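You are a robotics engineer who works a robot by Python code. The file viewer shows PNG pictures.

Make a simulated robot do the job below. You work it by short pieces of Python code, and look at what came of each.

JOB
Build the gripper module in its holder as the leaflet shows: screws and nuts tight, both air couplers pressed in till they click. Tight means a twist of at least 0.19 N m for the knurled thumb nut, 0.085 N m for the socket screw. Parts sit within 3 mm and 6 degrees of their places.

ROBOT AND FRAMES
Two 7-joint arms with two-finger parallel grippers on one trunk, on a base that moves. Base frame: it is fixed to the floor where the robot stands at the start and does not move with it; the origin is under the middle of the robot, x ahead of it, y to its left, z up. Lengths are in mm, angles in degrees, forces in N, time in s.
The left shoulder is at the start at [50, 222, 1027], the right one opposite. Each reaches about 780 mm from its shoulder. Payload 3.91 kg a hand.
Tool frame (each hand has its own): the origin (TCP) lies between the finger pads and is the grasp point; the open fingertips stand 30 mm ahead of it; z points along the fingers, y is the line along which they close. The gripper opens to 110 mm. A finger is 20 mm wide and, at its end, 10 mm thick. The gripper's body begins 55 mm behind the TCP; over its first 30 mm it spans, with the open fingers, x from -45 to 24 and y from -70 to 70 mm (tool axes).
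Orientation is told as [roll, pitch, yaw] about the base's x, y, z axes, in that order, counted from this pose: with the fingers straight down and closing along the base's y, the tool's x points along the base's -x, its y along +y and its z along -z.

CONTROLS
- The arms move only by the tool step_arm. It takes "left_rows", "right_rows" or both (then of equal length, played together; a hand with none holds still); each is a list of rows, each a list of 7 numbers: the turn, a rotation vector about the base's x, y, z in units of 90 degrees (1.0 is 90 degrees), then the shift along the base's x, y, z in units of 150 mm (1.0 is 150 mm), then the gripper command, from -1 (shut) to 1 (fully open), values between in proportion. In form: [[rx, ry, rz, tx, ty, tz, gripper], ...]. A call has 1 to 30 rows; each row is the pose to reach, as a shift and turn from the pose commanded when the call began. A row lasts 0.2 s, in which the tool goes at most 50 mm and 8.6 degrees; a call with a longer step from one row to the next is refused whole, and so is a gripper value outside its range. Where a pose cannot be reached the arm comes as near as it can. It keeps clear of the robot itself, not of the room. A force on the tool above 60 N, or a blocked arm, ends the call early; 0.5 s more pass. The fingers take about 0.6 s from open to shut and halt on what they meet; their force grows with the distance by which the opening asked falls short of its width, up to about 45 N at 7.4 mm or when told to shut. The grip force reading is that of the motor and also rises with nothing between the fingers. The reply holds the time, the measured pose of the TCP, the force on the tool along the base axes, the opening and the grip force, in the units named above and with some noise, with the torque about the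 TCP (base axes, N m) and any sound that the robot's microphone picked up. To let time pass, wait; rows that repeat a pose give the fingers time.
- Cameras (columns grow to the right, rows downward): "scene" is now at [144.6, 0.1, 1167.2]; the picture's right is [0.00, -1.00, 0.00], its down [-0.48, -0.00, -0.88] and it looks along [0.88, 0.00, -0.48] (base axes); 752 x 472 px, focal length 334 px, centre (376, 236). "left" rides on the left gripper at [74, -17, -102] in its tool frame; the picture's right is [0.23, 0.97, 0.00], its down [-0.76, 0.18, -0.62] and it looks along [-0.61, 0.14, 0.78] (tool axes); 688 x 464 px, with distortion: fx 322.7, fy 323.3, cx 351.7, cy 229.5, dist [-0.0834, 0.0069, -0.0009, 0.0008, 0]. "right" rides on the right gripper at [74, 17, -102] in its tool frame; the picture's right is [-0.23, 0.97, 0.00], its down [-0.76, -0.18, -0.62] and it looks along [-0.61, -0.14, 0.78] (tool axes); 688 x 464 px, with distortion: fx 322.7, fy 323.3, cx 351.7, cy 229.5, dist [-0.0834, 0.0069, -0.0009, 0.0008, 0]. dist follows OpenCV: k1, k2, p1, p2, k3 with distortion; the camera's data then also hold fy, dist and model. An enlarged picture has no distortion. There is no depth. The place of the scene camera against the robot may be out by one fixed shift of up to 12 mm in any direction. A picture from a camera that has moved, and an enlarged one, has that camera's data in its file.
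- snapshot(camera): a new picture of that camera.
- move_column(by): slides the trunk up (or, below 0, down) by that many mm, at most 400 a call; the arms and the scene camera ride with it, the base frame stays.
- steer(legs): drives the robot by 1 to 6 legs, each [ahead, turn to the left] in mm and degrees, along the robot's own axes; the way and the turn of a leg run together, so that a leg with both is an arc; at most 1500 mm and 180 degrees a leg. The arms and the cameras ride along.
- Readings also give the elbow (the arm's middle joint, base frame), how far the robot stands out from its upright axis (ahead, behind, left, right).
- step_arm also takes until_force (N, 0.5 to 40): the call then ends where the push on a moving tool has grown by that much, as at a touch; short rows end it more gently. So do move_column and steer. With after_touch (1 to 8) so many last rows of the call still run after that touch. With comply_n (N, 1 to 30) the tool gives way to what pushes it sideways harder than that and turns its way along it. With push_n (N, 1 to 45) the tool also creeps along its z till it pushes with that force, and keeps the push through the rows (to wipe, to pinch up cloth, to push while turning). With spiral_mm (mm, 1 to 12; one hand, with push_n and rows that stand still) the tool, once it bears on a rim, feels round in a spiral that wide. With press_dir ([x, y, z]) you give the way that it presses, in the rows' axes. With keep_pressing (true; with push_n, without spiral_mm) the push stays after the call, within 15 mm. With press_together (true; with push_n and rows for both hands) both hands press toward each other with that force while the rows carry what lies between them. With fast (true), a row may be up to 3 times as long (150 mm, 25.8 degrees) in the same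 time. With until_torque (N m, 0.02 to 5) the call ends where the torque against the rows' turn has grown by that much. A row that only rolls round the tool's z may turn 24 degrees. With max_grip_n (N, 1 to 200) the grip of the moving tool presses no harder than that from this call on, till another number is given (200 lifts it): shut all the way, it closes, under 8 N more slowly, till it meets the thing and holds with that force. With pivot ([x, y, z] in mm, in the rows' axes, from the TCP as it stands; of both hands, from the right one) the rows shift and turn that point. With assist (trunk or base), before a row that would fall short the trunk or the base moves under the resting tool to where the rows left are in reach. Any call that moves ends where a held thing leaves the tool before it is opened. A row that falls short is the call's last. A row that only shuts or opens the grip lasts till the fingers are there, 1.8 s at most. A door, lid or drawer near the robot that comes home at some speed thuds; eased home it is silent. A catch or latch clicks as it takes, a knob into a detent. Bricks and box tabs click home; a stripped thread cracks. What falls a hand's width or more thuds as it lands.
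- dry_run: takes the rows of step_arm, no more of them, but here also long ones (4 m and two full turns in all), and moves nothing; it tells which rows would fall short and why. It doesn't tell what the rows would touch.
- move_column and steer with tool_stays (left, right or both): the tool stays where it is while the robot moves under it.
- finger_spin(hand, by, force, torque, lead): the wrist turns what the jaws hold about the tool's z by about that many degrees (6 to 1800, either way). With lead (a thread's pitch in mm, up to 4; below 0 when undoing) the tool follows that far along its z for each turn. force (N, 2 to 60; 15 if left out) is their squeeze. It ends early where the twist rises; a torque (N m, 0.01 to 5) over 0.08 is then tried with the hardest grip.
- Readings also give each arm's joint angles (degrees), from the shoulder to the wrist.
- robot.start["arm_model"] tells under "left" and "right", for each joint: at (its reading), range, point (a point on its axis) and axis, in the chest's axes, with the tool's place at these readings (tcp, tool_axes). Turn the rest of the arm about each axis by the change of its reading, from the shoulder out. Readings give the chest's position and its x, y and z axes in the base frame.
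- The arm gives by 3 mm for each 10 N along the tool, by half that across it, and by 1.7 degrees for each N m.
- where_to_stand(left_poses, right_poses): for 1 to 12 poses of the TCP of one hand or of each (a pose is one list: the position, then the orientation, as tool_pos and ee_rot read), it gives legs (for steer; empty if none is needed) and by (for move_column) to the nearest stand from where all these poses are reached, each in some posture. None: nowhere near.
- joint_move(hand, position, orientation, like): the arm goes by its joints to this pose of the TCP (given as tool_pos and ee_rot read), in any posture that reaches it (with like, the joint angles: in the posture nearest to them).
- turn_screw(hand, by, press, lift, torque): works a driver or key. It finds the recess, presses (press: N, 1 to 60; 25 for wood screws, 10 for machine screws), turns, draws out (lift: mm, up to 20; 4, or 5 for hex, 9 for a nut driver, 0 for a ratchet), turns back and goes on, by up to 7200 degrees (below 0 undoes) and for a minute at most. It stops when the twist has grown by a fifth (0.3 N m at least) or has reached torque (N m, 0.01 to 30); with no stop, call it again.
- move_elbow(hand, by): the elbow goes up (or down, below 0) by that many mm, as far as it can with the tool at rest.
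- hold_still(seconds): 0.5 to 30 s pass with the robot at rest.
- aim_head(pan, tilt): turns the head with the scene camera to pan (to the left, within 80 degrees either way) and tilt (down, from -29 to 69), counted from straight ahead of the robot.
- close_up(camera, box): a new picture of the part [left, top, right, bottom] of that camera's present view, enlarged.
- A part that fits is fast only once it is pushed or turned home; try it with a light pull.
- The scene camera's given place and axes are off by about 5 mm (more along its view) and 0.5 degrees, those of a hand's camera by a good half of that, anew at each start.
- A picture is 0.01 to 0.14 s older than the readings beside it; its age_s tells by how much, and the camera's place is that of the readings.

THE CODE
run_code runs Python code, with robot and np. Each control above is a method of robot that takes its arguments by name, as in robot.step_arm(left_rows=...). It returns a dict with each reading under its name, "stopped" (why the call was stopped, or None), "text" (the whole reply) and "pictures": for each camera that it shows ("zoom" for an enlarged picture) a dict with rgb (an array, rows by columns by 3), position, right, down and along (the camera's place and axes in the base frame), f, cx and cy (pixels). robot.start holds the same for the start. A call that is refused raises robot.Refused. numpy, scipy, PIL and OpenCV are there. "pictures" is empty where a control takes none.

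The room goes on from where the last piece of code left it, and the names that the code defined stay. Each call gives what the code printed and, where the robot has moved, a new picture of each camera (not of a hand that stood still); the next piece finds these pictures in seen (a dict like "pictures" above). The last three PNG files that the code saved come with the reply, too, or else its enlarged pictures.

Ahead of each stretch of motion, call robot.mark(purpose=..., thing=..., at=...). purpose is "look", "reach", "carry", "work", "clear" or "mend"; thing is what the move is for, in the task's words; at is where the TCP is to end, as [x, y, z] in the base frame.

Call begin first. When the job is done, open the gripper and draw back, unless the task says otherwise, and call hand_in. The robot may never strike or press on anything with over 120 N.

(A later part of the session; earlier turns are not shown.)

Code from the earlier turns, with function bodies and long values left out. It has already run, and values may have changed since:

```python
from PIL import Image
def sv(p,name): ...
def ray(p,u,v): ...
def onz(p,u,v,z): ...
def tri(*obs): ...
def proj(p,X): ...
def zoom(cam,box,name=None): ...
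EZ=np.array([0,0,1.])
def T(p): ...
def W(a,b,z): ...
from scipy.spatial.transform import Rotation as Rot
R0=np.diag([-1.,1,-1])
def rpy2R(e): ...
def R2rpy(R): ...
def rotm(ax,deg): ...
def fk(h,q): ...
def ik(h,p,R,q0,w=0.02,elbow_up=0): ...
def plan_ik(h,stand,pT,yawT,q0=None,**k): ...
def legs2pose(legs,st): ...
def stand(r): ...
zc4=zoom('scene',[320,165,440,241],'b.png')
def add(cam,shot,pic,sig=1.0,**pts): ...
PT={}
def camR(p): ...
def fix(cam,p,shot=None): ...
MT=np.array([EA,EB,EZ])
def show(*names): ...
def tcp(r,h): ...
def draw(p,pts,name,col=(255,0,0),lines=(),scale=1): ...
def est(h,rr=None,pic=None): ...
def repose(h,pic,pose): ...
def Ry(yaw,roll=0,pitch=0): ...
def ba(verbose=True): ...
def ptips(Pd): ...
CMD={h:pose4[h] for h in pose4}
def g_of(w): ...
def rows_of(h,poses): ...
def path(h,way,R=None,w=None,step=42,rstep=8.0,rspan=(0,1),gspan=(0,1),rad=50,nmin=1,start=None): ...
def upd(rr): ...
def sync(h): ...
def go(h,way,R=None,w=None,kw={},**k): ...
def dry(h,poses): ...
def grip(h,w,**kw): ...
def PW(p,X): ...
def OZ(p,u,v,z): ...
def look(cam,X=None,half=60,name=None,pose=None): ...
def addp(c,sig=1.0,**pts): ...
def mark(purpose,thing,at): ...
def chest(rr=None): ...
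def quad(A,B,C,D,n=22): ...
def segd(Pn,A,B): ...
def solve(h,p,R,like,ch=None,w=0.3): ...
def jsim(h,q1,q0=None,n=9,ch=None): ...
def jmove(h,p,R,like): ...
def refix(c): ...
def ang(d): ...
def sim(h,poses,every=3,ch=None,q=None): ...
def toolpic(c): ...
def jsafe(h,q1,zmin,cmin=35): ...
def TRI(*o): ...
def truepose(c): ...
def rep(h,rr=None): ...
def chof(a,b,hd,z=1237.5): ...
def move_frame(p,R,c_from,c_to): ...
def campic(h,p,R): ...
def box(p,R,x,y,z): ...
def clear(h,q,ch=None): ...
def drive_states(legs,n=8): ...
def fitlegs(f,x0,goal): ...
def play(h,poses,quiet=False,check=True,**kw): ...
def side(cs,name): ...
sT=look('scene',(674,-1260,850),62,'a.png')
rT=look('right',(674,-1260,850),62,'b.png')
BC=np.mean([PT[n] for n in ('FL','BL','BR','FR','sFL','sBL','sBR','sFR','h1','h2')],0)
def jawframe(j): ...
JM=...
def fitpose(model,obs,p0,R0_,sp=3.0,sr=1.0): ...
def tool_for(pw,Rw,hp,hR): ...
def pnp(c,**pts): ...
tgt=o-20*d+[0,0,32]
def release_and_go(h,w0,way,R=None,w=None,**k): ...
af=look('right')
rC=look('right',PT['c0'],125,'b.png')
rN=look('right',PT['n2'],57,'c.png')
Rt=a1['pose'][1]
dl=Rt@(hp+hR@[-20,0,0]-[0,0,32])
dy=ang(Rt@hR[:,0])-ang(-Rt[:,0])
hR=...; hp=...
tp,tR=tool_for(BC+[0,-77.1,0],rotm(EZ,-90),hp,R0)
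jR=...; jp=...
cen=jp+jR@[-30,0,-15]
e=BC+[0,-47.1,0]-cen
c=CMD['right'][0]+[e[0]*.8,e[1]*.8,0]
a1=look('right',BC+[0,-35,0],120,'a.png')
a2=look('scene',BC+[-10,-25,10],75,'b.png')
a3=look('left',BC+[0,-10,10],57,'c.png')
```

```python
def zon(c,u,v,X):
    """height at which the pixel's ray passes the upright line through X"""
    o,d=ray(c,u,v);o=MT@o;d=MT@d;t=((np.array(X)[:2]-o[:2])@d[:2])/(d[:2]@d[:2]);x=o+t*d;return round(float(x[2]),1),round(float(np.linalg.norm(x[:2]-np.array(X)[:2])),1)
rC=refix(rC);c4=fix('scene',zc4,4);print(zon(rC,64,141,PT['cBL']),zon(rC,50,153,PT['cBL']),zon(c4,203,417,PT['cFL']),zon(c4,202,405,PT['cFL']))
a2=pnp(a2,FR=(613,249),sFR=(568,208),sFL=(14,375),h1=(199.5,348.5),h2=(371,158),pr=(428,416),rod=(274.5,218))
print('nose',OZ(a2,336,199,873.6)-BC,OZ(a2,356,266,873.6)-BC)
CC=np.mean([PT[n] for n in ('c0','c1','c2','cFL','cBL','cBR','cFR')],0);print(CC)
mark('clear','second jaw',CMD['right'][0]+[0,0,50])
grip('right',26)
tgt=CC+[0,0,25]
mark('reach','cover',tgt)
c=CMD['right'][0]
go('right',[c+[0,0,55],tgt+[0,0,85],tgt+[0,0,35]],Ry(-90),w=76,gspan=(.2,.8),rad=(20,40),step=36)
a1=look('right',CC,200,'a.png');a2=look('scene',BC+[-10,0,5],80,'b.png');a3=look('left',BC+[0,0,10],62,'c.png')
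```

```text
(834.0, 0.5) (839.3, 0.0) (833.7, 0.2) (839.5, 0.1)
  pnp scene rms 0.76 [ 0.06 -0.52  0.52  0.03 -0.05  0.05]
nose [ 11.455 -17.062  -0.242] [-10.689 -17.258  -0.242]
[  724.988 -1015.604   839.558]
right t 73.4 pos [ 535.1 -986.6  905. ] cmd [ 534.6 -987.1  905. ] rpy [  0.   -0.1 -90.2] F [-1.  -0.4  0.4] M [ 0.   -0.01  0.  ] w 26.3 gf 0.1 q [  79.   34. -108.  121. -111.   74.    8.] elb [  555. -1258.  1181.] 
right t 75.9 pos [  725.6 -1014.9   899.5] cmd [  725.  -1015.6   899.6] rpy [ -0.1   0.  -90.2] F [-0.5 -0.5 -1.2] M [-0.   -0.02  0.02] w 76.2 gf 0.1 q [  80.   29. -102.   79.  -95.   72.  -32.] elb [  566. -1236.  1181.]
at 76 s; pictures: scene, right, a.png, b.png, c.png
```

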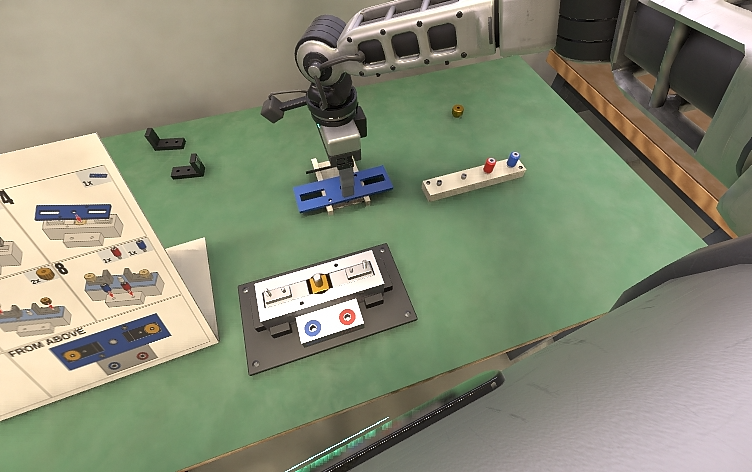

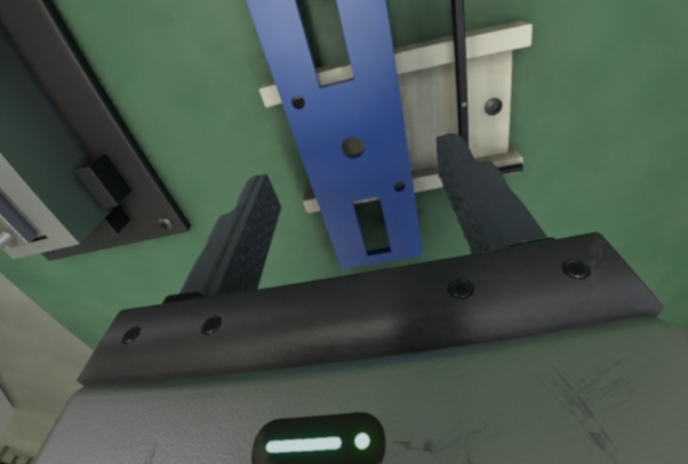

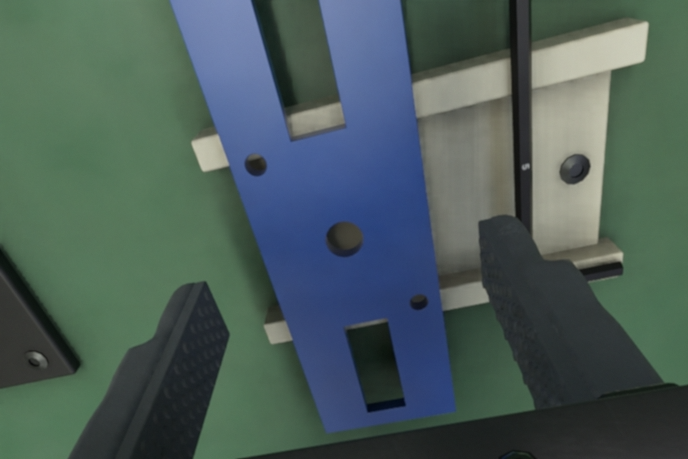

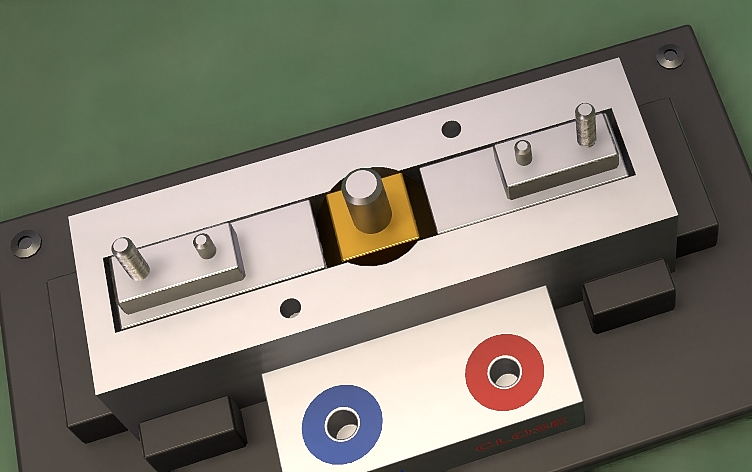

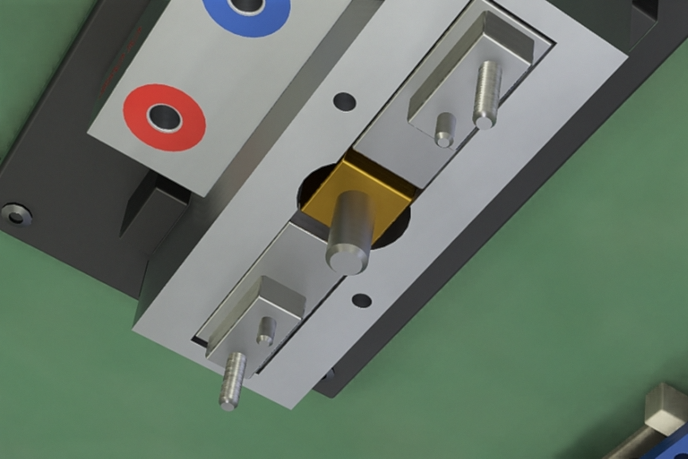

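```python
addp(a1,c0=(344.5,239),c1=(256,165),c2=(418.5,302),cFR=(326,433),cBR=(455,412),rk=(575,169))
addp(a2,FL=(96,394),BL=(68,215),BR=(620,58),FR=(679,214),sFL=(114,332),sBL=(103,257),sBR=(611,109),sFR=(636,174),h1=(290.5,308),h2=(451.5,129),pb=(342.5,424),pr=(504.5,372),rod=(361.5,183),LS=(120.5,243),LP=(201,240),RS=(584,108),RP=(522,146))
addp(a3,BL=(628,55),FR=(131,329),BR=(291,409),sBL=(557,43),sFR=(191,339),h1=(344.5,101.5),h2=(362,300.5),pr=(164,118),rod=(346,262),LS=(484,123),LP=(443,142),RS=(227,405),RP=(264,339))
ba(False);a1=refix(a1);p,R=truepose(a1)
BC=np.mean([PT[n] for n in ('FL','BL','BR','FR','sFL','sBL','sBR','sFR','h1','h2')],0);CC=np.mean([PT[n] for n in ('c0','c1','c2','cFL','cBL','cBR','cFR')],0)
print(BC,CC,p,R2rpy(R));print({n:(PT[n]-BC).round(1) for n in ('LS','LP','RS','RP','rod')})
tgt=CC+[0,0,24.9];off=CMD['right'][0]-p
go('right',[tgt+off*.8],rotm(EZ,(-90-R2rpy(R)[2])*.8)@CMD['right'][1],w=68,step=30)
grip('right',0)
a1=look('right',CC,200,'a.png');a3=look('left',CC,57,'b.png')
```

```text
rms 0.49 []
[ 535.169 -930.079  873.698] [  725.012 -1015.537   839.544] [  725.348 -1015.187   899.609] [ -0.121   0.08  -90.115]
{'LS': array([ 0.5, 68.6, 28.4]), 'LP': array([ 0.2, 48.7, 17.2]), 'RS': array([ -0.1, -67.7,  28.7]), 'RP': array([ -0.1, -47.9,  16.1]), 'rod': array([ 0.3,  0.4, 22. ])}
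right t 77.0 pos [  724.  -1014.7   863.5] cmd [  724.7 -1015.9   864.4] rpy [ -0.1  -0.  -89.7] F [0.5 0.3 0.5] M [0.   0.   0.01] w 69.3 gf 0.2 q [  76.   27. -103.   74.  -97.   68.  -34.] elb [  562. -1226.  1165.] 
right t 78.0 pos [  723.8 -1014.5   863.3] cmd [  724.7 -1015.9   864.4] rpy [ -0.1   0.1 -89.6] F [-0.2 -0.4 -0.3] M [-0.03 -0.04  0.  ] w 57.1 gf 45.4 q [  76.   27. -103.   74.  -97.   68.  -34.] elb [  562. -1226.  1165.]
at 78 s; pictures: scene, right, a.png, b.png
```

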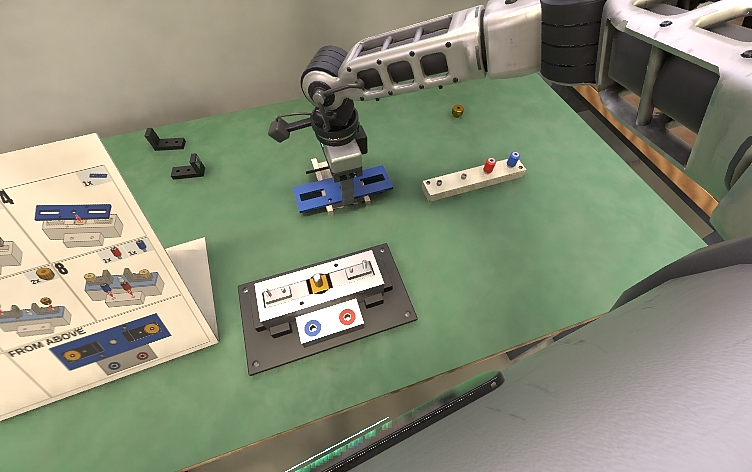

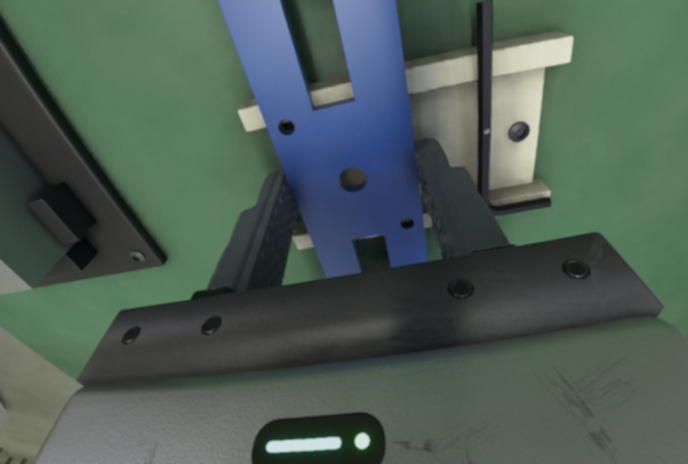

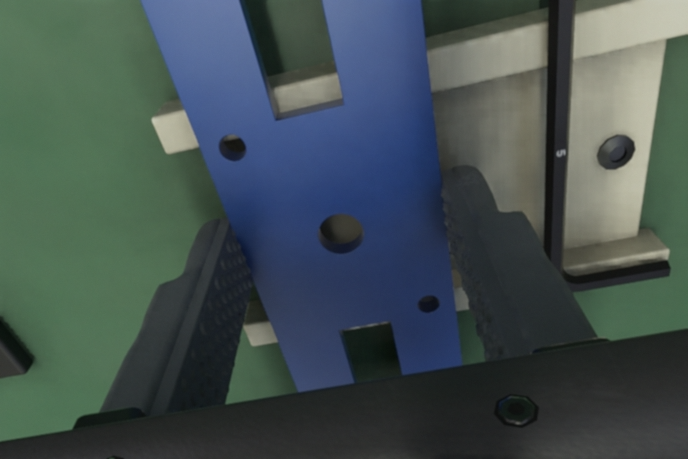

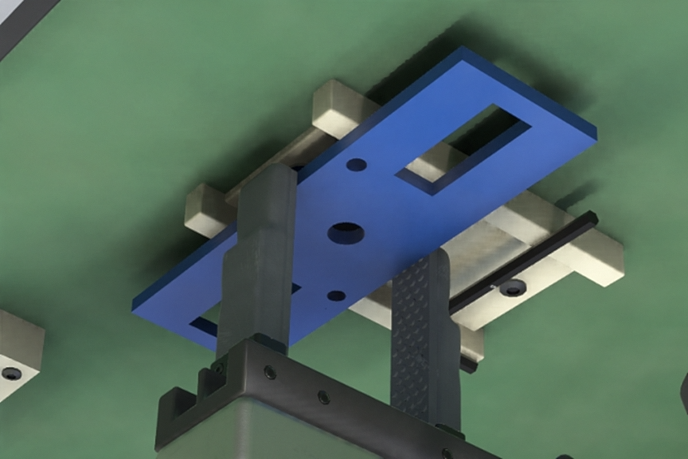

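```python
CM=dict(c0=(0,0,0),c1=(-20.95,30.05,0),c2=(20.95,-30.05,0),FL=(-28.9,87.9,0),BL=(28.9,87.9,0),BR=(28.9,-87.9,0),FR=(-28.9,-87.9,0))
hp,hR=fitpose(CM,[(toolpic(a1),dict(c0=(341,233.5),c1=(232,147),c2=(428.5,303.5)))],np.array([0,0,24.3]),Ry(-90).T,sp=1,sr=.3)
tp,tR=tool_for(BC+[0,0,5.7],np.eye(3),hp,Ry(-90).T);print(tp)
mark('carry','cover',tp)
c=CMD['right'][0]
go('right',[c+[0,0,92],tp+[0,0,54],tp+[0,0,32]],tR,rad=(45,12),step=32)
a1=look('right',BC+[-15,0,10],230,'a.png');a2=look('scene',BC+[-10,0,15],90,'b.png');a3=look('left',BC+[-5,0,15],70,'c.png')
```

```text
fit rms 0.25 d [ 0.37  0.07 -0.04 -0.03 -0.05  0.14]
[ 535.101 -930.451  903.658]
right t 80.8 pos [ 534.8 -930.9  937.5] cmd [ 535.1 -930.5  935.7] rpy [ -0.1  -0.  -89.7] F [-0.1 -0.2 -1.7] M [0.   0.04 0.02] w 57.1 gf 45.4 q [  82.   23. -104.  116. -105.   78.   11.] elb [  575. -1207.  1189.]
at 81 s; pictures: scene, right, a.png, b.png, c.png
```

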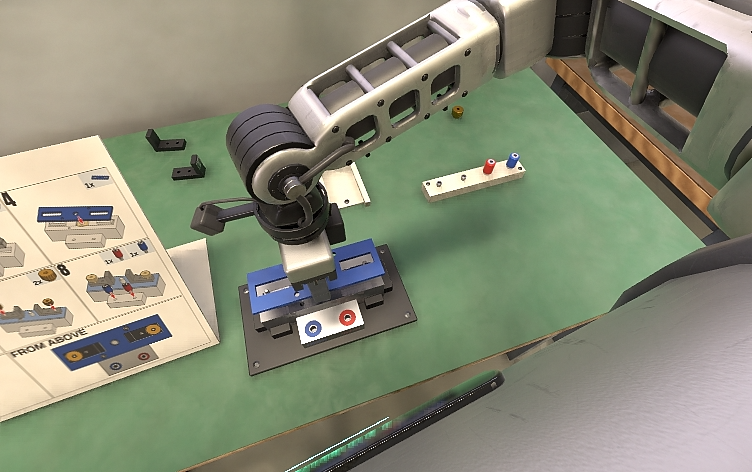

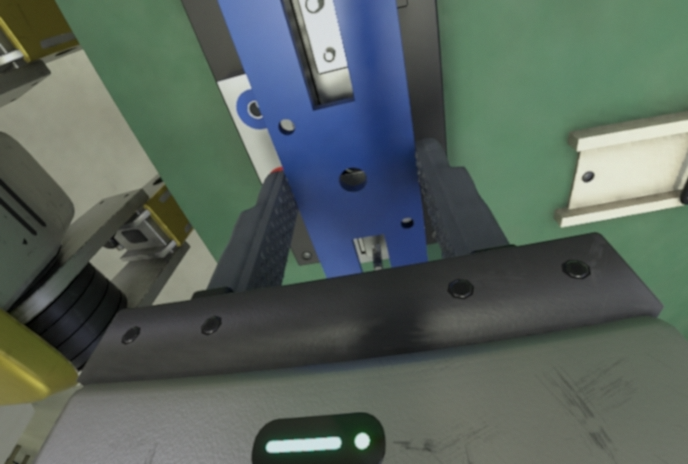

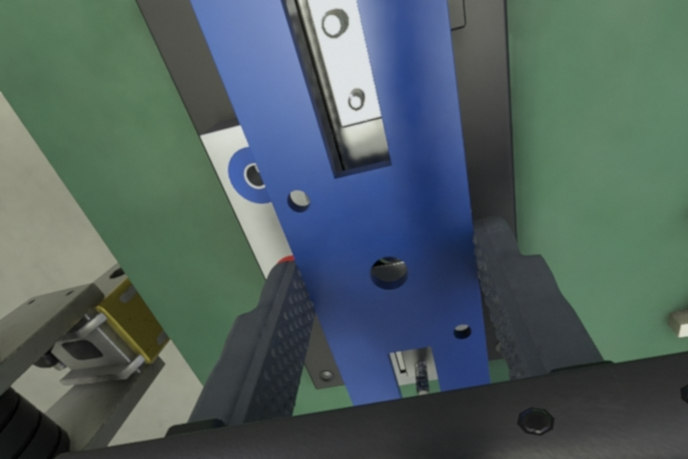

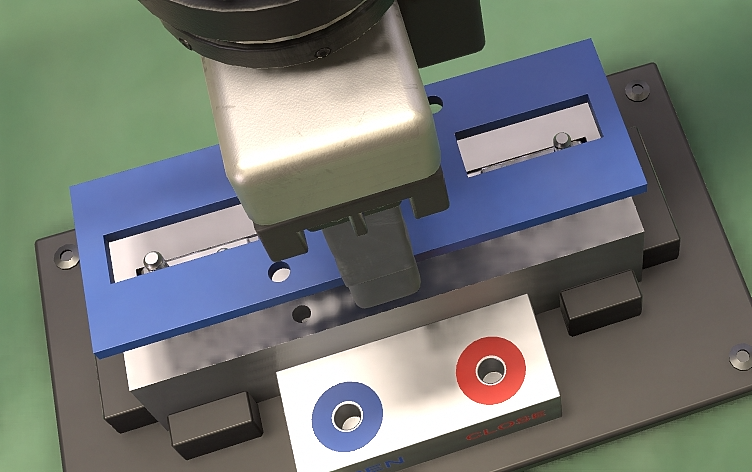

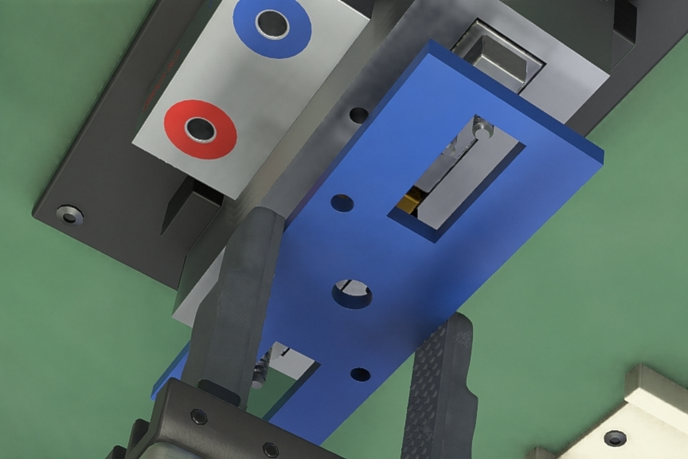

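```python
a1=pnp(a1,LS=(332,23),LP=(355.5,101),pb=(256,175.5))
a2=pnp(a2,FL=(129,390),FR=(644,231),h1=(301.5,313.5),pb=(347.5,416),pr=(491.5,370.5),LS=(151.5,258),RS=(562,137.5))
a3=pnp(a3,FR=(171,317),BL=(611,76),sFL=(477,17),sBL=(547,64),h1=(358.5,115.5),pb=(272,24),pr=(200.5,129),LS=(482,134))
jp,jR=fitpose(CM,[(a1,dict(c0=(389.5,273),c1=(299,201),c2=(462,331))),(a2,dict(FL=(94,352),BL=(70,186),BR=(591,38),FR=(648,184),c1=(279,271))),(a3,dict(FL=(429,53),BL=(604,164),FR=(150,400),c0=(352,294),c1=(342.5,203),c2=(360,375)))],BC+[0,0,38.5],np.eye(3))
e=BC-(jp+jR@[0,0,-5.7]);print(e,truepose(a1)[0],R2rpy(truepose(a1)[1]));rv=Rot.from_matrix(jR).as_rotvec(degrees=True)
print('hole dia',np.linalg.norm(OZ(a3,331,293,jp[2])-OZ(a3,373,295,jp[2])),np.linalg.norm(OZ(a3,331,203,jp[2])-OZ(a3,354,203,jp[2])))
assert np.abs(e[:2]).max()<3
c=CMD['right'][0]+[e[0]*.8,e[1]*.8,0]
go('right',[c-[0,0,6],c-[0,0,37]],Rot.from_rotvec(-rv*.7,degrees=True).as_matrix()@CMD['right'][1],rspan=(0,.2),rad=2,step=10,kw=dict(until_force=7))
a1=look('right',BC+[-15,0,10],230,'a.png');a2=look('scene',BC+[-10,0,15],90,'b.png');a3=look('left',BC+[-5,0,15],70,'c.png')
```

```text
pnp right rms 0.48 [ 0.2  -0.48  0.28  0.02  0.01  0.01]
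  pnp scene rms 0.38 [-0.39 -0.29  0.82  0.02  0.    0.05]
  pnp left rms 0.59 [-0.25 -0.13  0.5   0.01 -0.01 -0.05]
  fit rms 0.53 d [-0.22 -0.02 -0.7  -0.33  0.3  -0.1 ]
[  0.253   0.048 -32.098] [ 534.871 -930.479  936.385] [ -0.089   0.03  -89.669]
hole dia 13.119012748383401 6.751861475955558
right t 83.4 pos [ 535.3 -929.5  904.5] cmd [ 534.9 -929.7  904.4] rpy [ -0.1   0.1 -89.6] F [-0.9  0.1 -0.3] M [-0.01  0.05  0.01] w 57.1 gf 45.3 q [  78.   23. -107.  113. -109.   75.   11.] elb [  572. -1208.  1171.] {'stopped': "stopped in row 10 (right hand): the force on the tool changed by as much as was asked; the commanded pose now lies on the row's line, as far along as the tool got"}
at 83 s; pictures: scene, right, a.png, b.png, c.png
```

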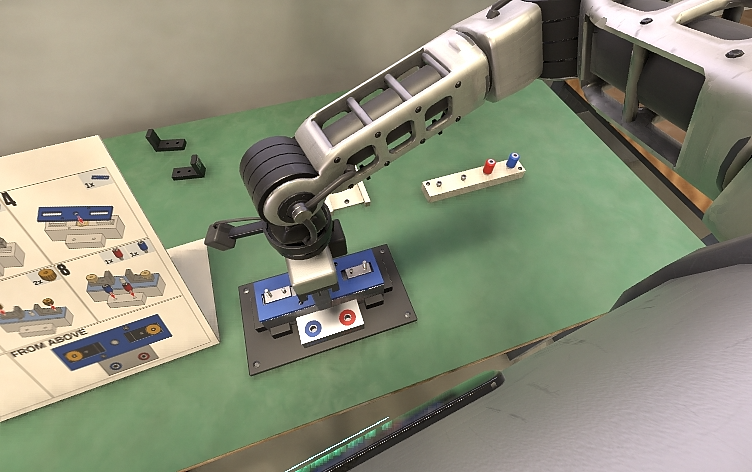

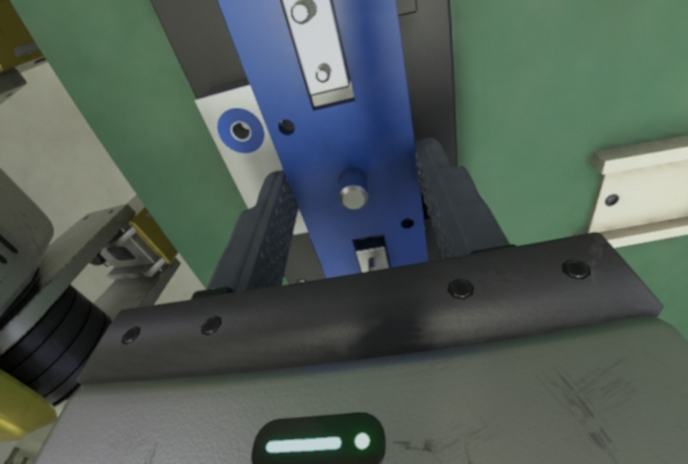

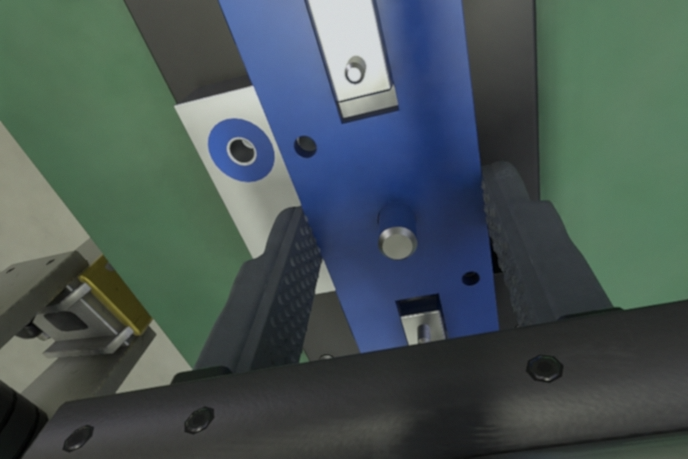

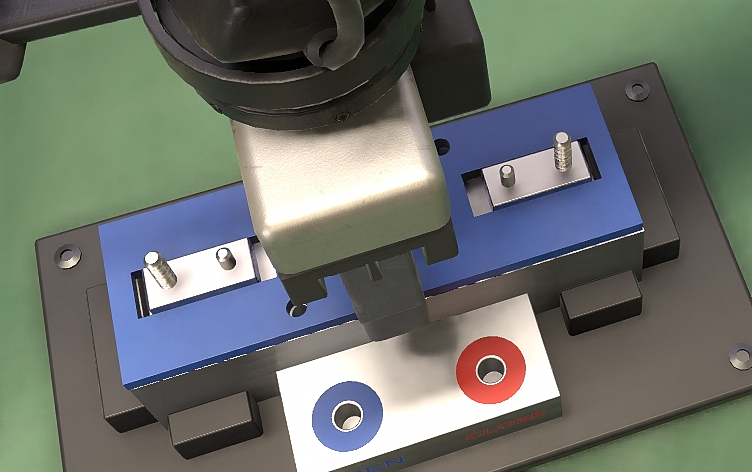

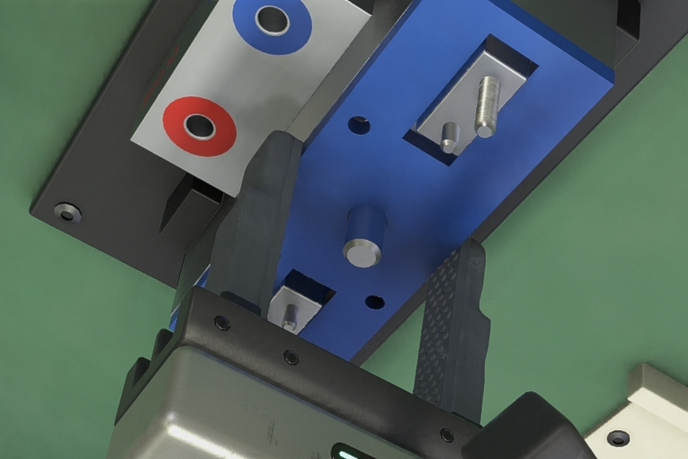

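```python
a1=pnp(a1,LP=(354,73),pb=(241.5,150.5),rod=(397.5,246))
a2=pnp(a2,FL=(129,389.5),FR=(644,231),pb=(347.5,415.5),pr=(491.5,370),LS=(151.5,258),RS=(562,137.5))
a3=pnp(a3,pb=(272,19.5),pr=(199.5,125.5),LS=(483,131),rod=(361,256))
jp,jR=fitpose(CM,[(a1,dict(c1=(305,146),c2=(471,278.5))),(a2,dict(FL=(122,384),BL=(98,225),BR=(591,83),FR=(644,222))),(a3,dict(BL=(614,85),c1=(359,125.5),c2=(375,302.5)))],BC+[0,0,5.7],np.eye(3))
print([(jp+jR@CM[c]-PT[h]).round(2) for c,h in (('c1','h1'),('c2','h2'))])
b1=look('right',PT['h1']+[0,0,5],57,'a.png');b2=look('scene',PT['h1'],62,'b.png')
sT=refix(sT);rT=refix(rT)
print('head dia',np.linalg.norm(OZ(sT,138,297,847.5)-OZ(sT,172,297,847.5)),'tray top',TRI((sT,100,377),(rT,618,143)),TRI((sT,53,291),(rT,641,241)),TRI((sT,681,221),(rT,65,211)))
b3=look('left',PT['s1'],57,'c.png')
```

```text
pnp right rms 0.21 [ 0.28 -0.08  0.39 -0.    0.02 -0.  ]
  pnp scene rms 0.47 [-0.34 -0.43  0.73  0.01  0.    0.04]
  pnp left rms 0.62 [ 0.25  0.29 -0.23 -0.02 -0.02 -0.01]
  fit rms 0.44 d [ 0.26  0.55  0.74 -0.09  0.23 -0.04]
[array([0.27, 0.55, 6.48]), array([0.18, 0.56, 6.4 ])]
head dia 10.325178988547012 tray top (array([  656.9, -1160.3,   840. ]), [0.1, 0.1]) (array([  693.1, -1160.3,   839.5]), [0.0, 0.0]) (array([  656.9, -1360.7,   840.1]), [0.0, 0.0])
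at 83 s; pictures: a.png, b.png, c.png
```

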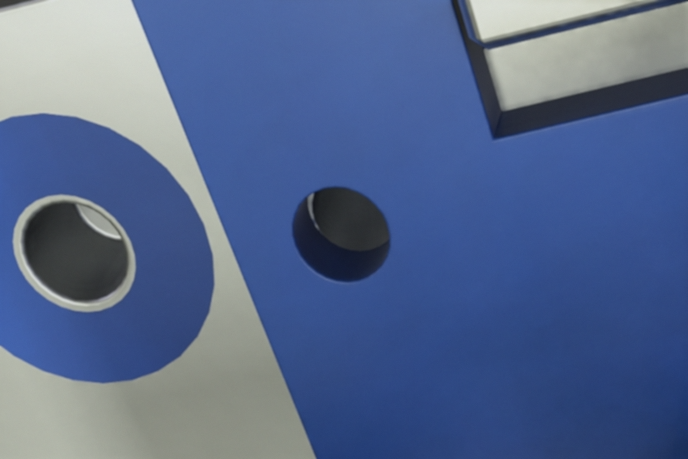

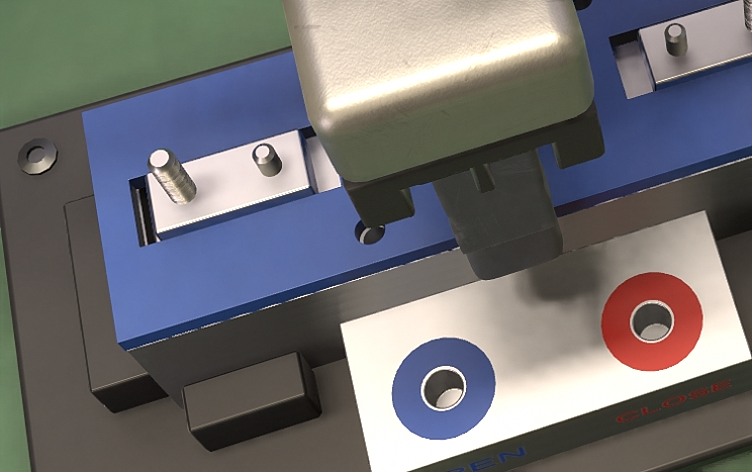

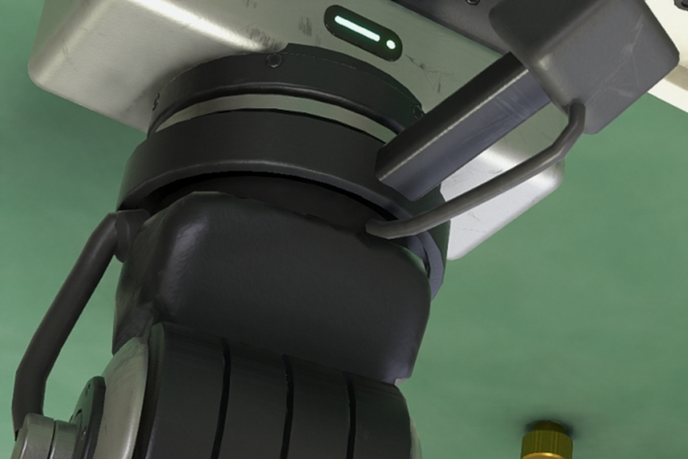

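```python
c,R=CMD['right'];c=c+[-0.3,-0.6,-0.3]
play('right',[(c,R,-1),(c,R,-1),(c,R,g_of(68))])
tgt=np.array([PT['s1'][0],PT['s1'][1],848.9-4.7+30]);print(tgt)
mark('reach','first socket screw',tgt)
go('right',[c+[0,0,52],tgt+[0,0,75],tgt+[0,0,22]],Ry(-90),w=24,gspan=(.25,.8),rad=(20,45),step=36)
a1=look('right',PT['s1'],70,'a.png');a2=look('scene',BC+[-10,0,5],85,'b.png');a3=look('left',BC+[-5,0,10],66,'c.png')
```

```text
right t 84.3 pos [ 535.7 -931.8  904.2] cmd [ 534.6 -930.3  904.1] rpy [  0.3   0.  -89.8] F [ 0.  -0.1  0.3] M [ 0.01  0.02 -0.01] w 68.0 gf 0.1 q [  78.   23. -107.  114. -110.   75.   11.] elb [  572. -1208.  1171.] 
[  674.921 -1185.124   874.2  ]
right t 87.4 pos [  675.8 -1185.3   895.9] cmd [  674.9 -1185.1   896.2] rpy [  0.3   0.3 -90.4] F [ 0.3 -0.  -0.4] M [-0.01 -0.03 -0.02] w 23.3 gf 0.1 q [  80.   59. -106.   96.  -98.   66.  -43.] elb [  478. -1362.  1204.]
at 87 s; pictures: scene, right, a.png, b.png, c.png
```

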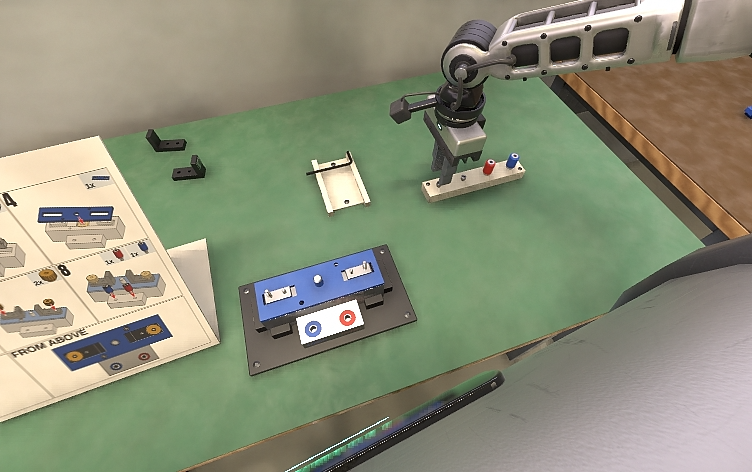

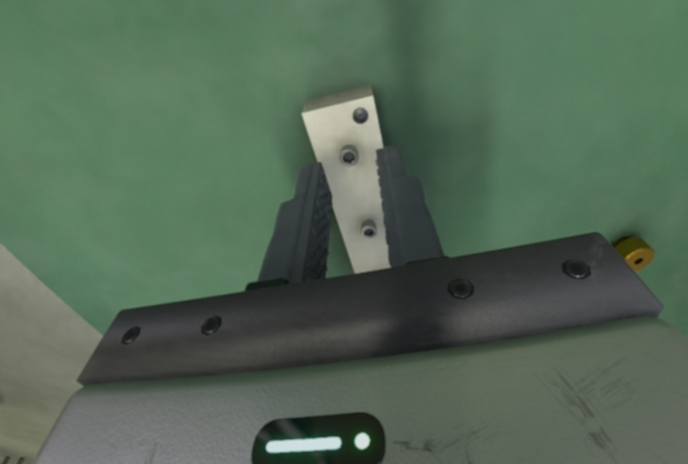

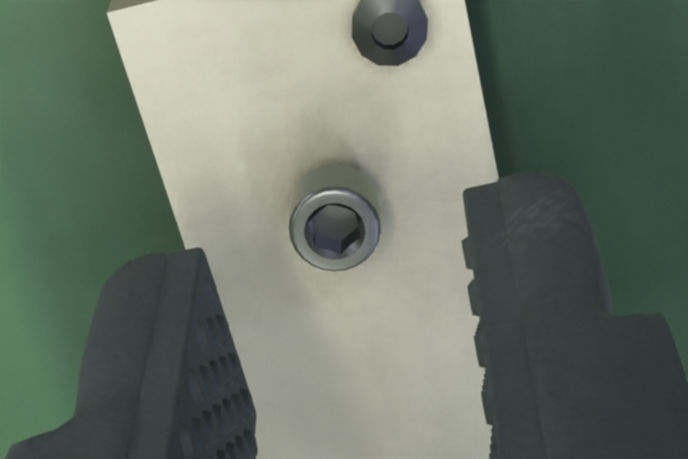

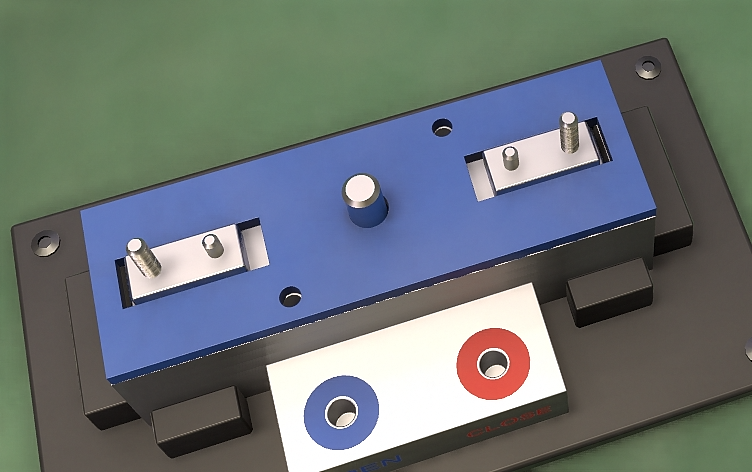

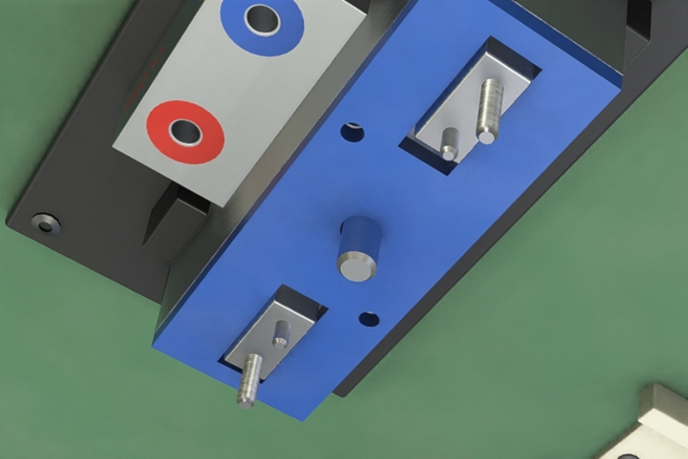

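```python
a2=pnp(a2,FL=(111,384),FR=(656,216),pb=(341.5,412.5),pr=(493.5,363.5))
a3=pnp(a3,pb=(262,19.5),pr=(185,132.5),FR=(157,329))
print({n:(TRI((a2,*u),(a3,*v))[0]-BC).round(1) for n,u,v in [('rod',(360,188),(355,269)),('LS',(134,244),(486,137)),('RS',(568.5,118),(244.5,403))]})
jp,jR=fitpose(CM,[(a2,dict(FL=(105,378),BL=(80,210),BR=(601,60),FR=(657,208),c1=(290.5,297),c2=(442.5,128))),(a3,dict(BL=(623,89),FR=(152,346),BR=(302,421),c1=(352,132),c2=(369,319.5)))],BC+[0,0,5.9],np.eye(3))
print([(jp+jR@CM[c]-PT[h]).round(2) for c,h in (('c1','h1'),('c2','h2'))])
def crop(c,X,r=60,k=4,pts=(),lines=()):
    u,v=PW(c,X);im=draw(c,[MT.T@np.array(x) for x in pts],None,lines=[[MT.T@np.array(x) for x in l] for l in lines],scale=k)
    im=np.pad(im,((r*k,r*k),(r*k,r*k),(0,0)));u=int(np.clip(u,0,c['rgb'].shape[1])*k);v=int(np.clip(v,0,c['rgb'].shape[0])*k);return im[v:v+2*r*k,u:u+2*r*k]
ims=[]
for cam in ('scene','left'):
    c=look(cam,BC+[0,0,6],60);ims.append(np.hstack([crop(c,PT[h]+[0,0,6],30,6) for h in ('h1','h2')]))
Image.fromarray(np.vstack(ims)).save('a.png')
t=toolpic(a1);print(a1['pose'][0],OZ(t,335,230,a1['pose'][0][2]-848.9))
```

```text
pnp scene rms 0.24 [-0.3  -0.07  0.82  0.04 -0.02  0.01]
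  pnp left rms 1.26 [ 0.02  0.23 -0.66 -0.05 -0.07  0.03]
{'rod': array([-0.2,  0.4, 22.7]), 'LS': array([ 0.1, 68.7, 29. ]), 'RS': array([ -0.6, -67.8,  28.8])}
  fit rms 0.56 d [-0.15 -0.09  0.63 -0.14 -0.01 -0.1 ]
[array([-0.11, -0.07,  6.46]), array([-0.26, -0.1 ,  6.6 ])]
[  675.668 -1185.263   895.511] [ 0.555 -1.861 46.611]
at 87 s; pictures: a.png
```

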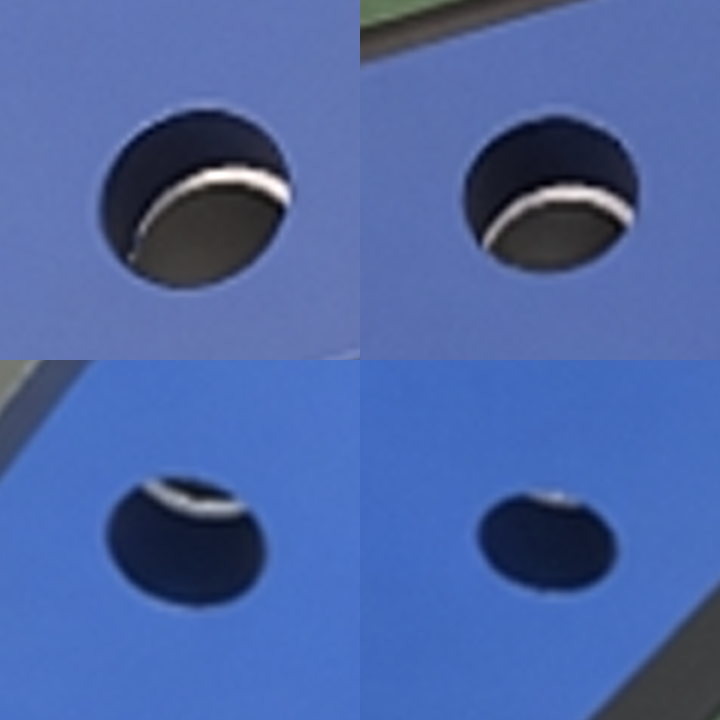

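```python
dl=a1['pose'][1]@(np.array([0.555,-1.861,46.611])-[0,0,25.3]);print(dl)
c=CMD['right'][0]+dl*[.75,.75,1]
go('right',[c],w=18,step=25)
b1=look('right',PT['s1'],70,'a.png');b2=look('scene',PT['s1'],62,'b.png');b3=look('left',PT['s1'],57,'c.png')
t=toolpic(b1);print(PW(t,[0,0,25.3]))
```

```text
[ -1.748   0.656 -21.318]
right t 88.3 pos [  675.1 -1184.7   875.2] cmd [  673.6 -1184.6   874.9] rpy [  0.4   0.2 -90.4] F [ 0.  -0.8  0.3] M [-0.03 -0.02  0.01] w 18.0 gf 0.0 q [  78.   57. -106.   95. -100.   64.  -43.] elb [  482. -1358.  1194.] 
[339.377 232.983]
at 88 s; pictures: scene, right, a.png, b.png, c.png
```

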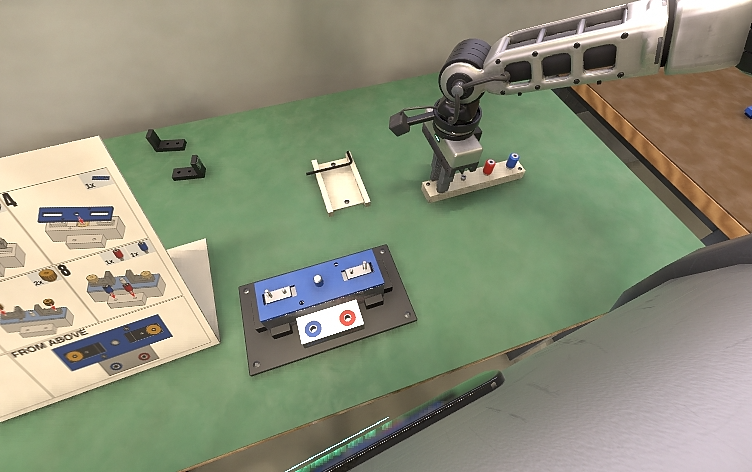

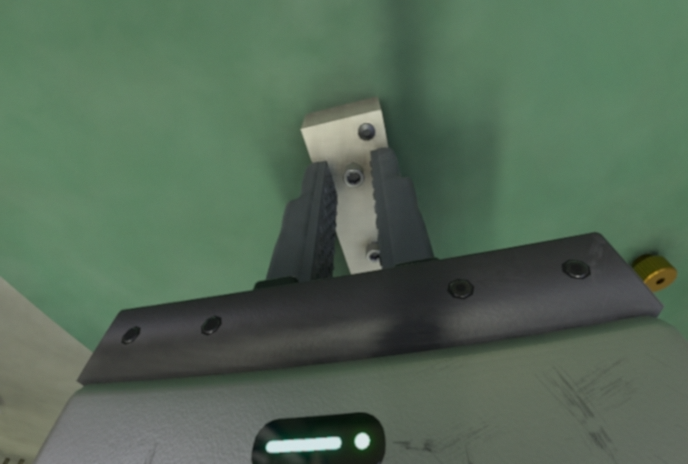

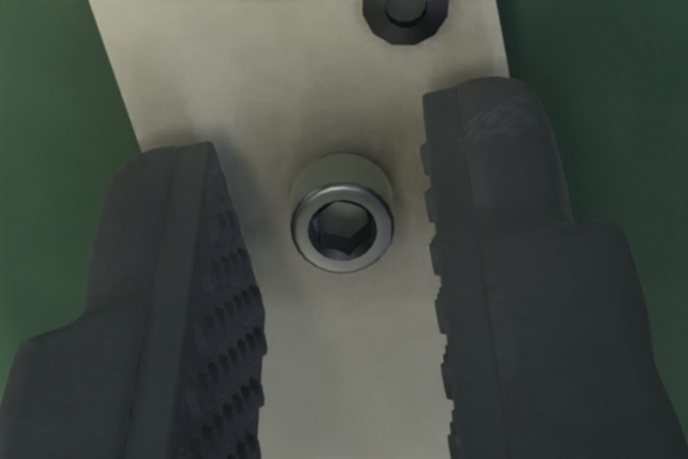

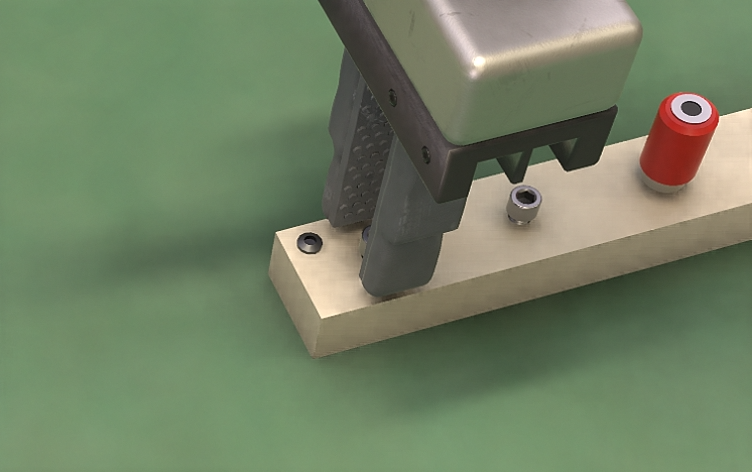

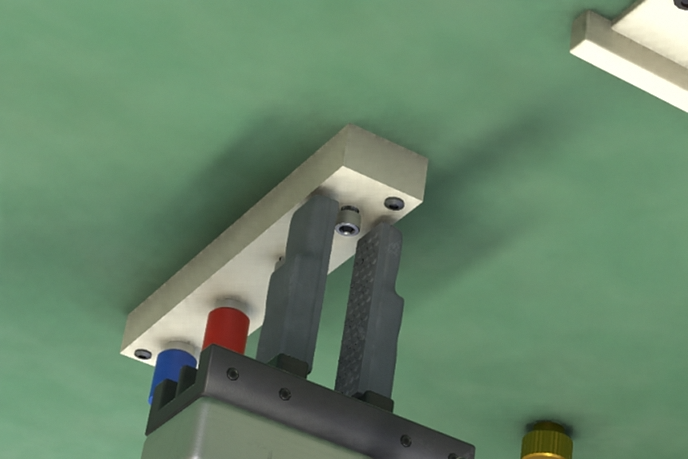

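```python
grip('right',0)
tp=PT['h1']+[0,0,6+52]
mark('carry','first socket screw',tp-[0,0,15])
c=CMD['right'][0]
go('right',[c+[0,0,85],tp+[0,0,40],tp],Ry(-94),rad=(42,18),step=34,rspan=(.2,.8))
a1=look('right',PT['h1']+[0,10,10],150,'a.png');a2=look('scene',PT['h1']+[0,0,10],62,'b.png');a3=look('left',PT['h1']+[0,0,10],57,'c.png')
```

```text
right t 88.8 pos [  675.1 -1184.7   875.3] cmd [  673.6 -1184.6   874.9] rpy [  0.4   0.2 -90.4] F [ 0.4  0.1 -0.2] M [ 0.04 -0.05 -0.01] w 7.6 gf 45.1 q [  78.   57. -106.   95. -100.   64.  -43.] elb [  482. -1358.  1194.] 
right t 92.3 pos [ 514.5 -899.8  931.3] cmd [ 514.2 -900.   931.7] rpy [  0.    0.1 -94. ] F [-0.4 -0.   1.2] M [-0.02  0.01  0.  ] w 7.6 gf 44.8 q [  81.   17. -105.  115. -106.   78.   21.] elb [  579. -1175.  1186.]
at 92 s; pictures: scene, right, a.png, b.png, c.png
```

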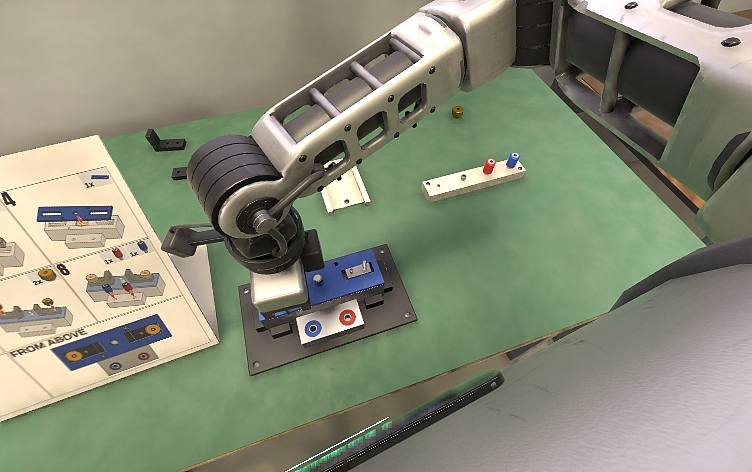

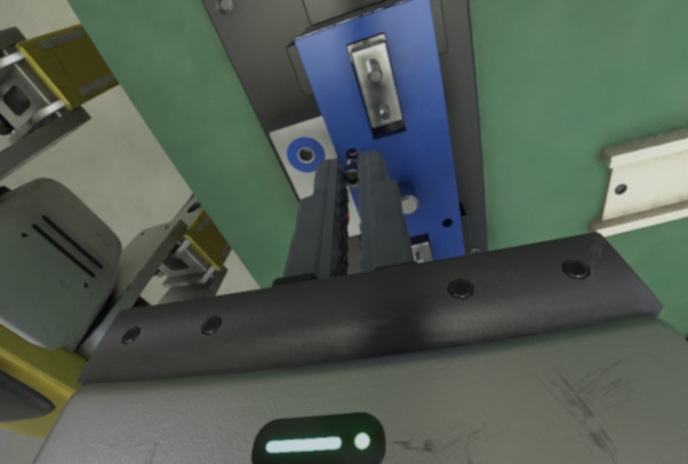

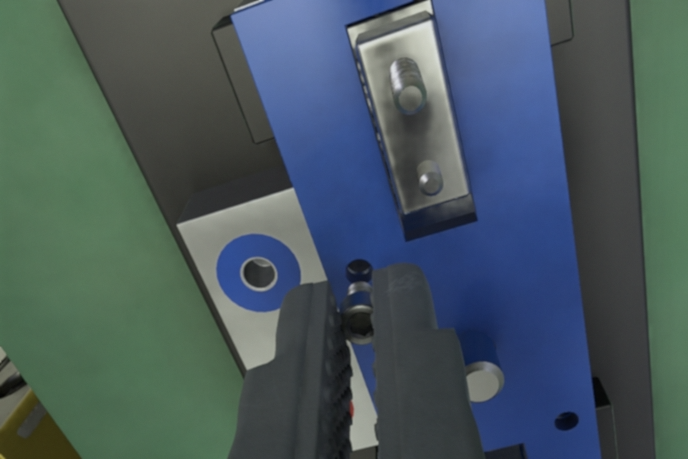

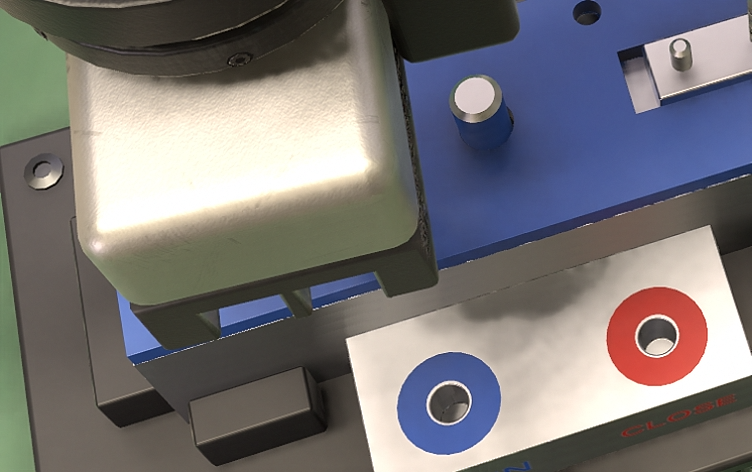

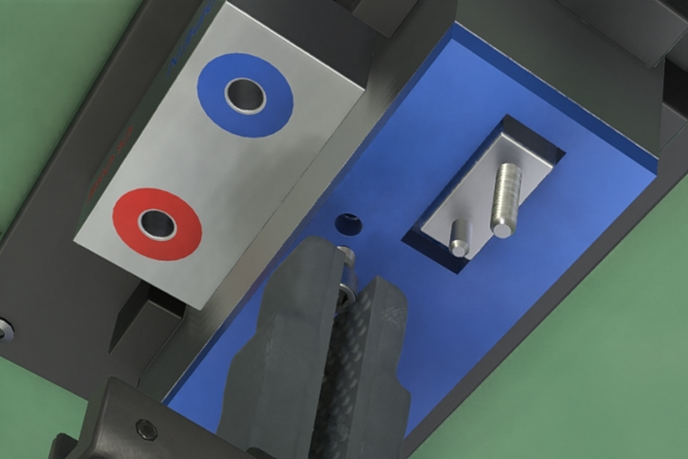

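```python
for k,v in CM.items(): PT['v'+k]=jp+jR@np.array(v,float)
PT['vc1'][2]=PT['vc2'][2]=BC[2]+6.2
for k in ('FL','BL','BR','FR'): PT['v'+k][2]=BC[2]+6.2
a1=pnp(a1,pb=(259,273.5),vc1=(359,271),vc2=(567,421.5),LS=(410,98),LP=(430.5,183),rod=(481,385),vFL=(230,14))
a3=pnp(a3,pb=(245.5,95.5),pr=(157,224),vc1=(348.5,224),vFL=(452,38),vBL=(657,177),LS=(501.5,230),LP=(458,250))
p,R=truepose(a1);print(p,R2rpy(R),'axis at hole',p+R[:,2]*(p[2]-880)-PT['vc1'])
def circ(c,r,R=np.eye(3),n=24): return [np.array(c)+R@[r*np.cos(t),r*np.sin(t),0] for t in np.linspace(0,2*np.pi,n+1)]
def samepose(z,c): z=dict(z);z.update({k:c[k] for k in ('position','right','down','along')});return z
b1=samepose(look('right',p-[0,0,38],57),a1)
L=[circ(p+R@[0,0,26],5),circ(p+R@[0,0,32],5),circ(p+R@[0,0,44],3),circ(PT['vc1'],3.35)]
Image.fromarray(np.vstack([np.hstack([crop(b1,p-[0,0,36],135,2),crop(b1,p-[0,0,36],135,2,lines=L)]),np.hstack([crop(a3,p-[0,0,38],54,5),crop(a3,p-[0,0,38],54,5,lines=L)])])).save('a.png')
```

```text
pnp right rms 0.78 [ 0.27 -0.03  0.2   0.   -0.07  0.03]
  pnp left rms 0.57 [ 0.04  0.17 -0.2   0.01 -0.01 -0.04]
[ 514.449 -900.453  931.31 ] [  0.033   0.075 -94.038] axis at hole [ 0.366 -0.308  0.102]
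at 92 s; pictures: a.png
```

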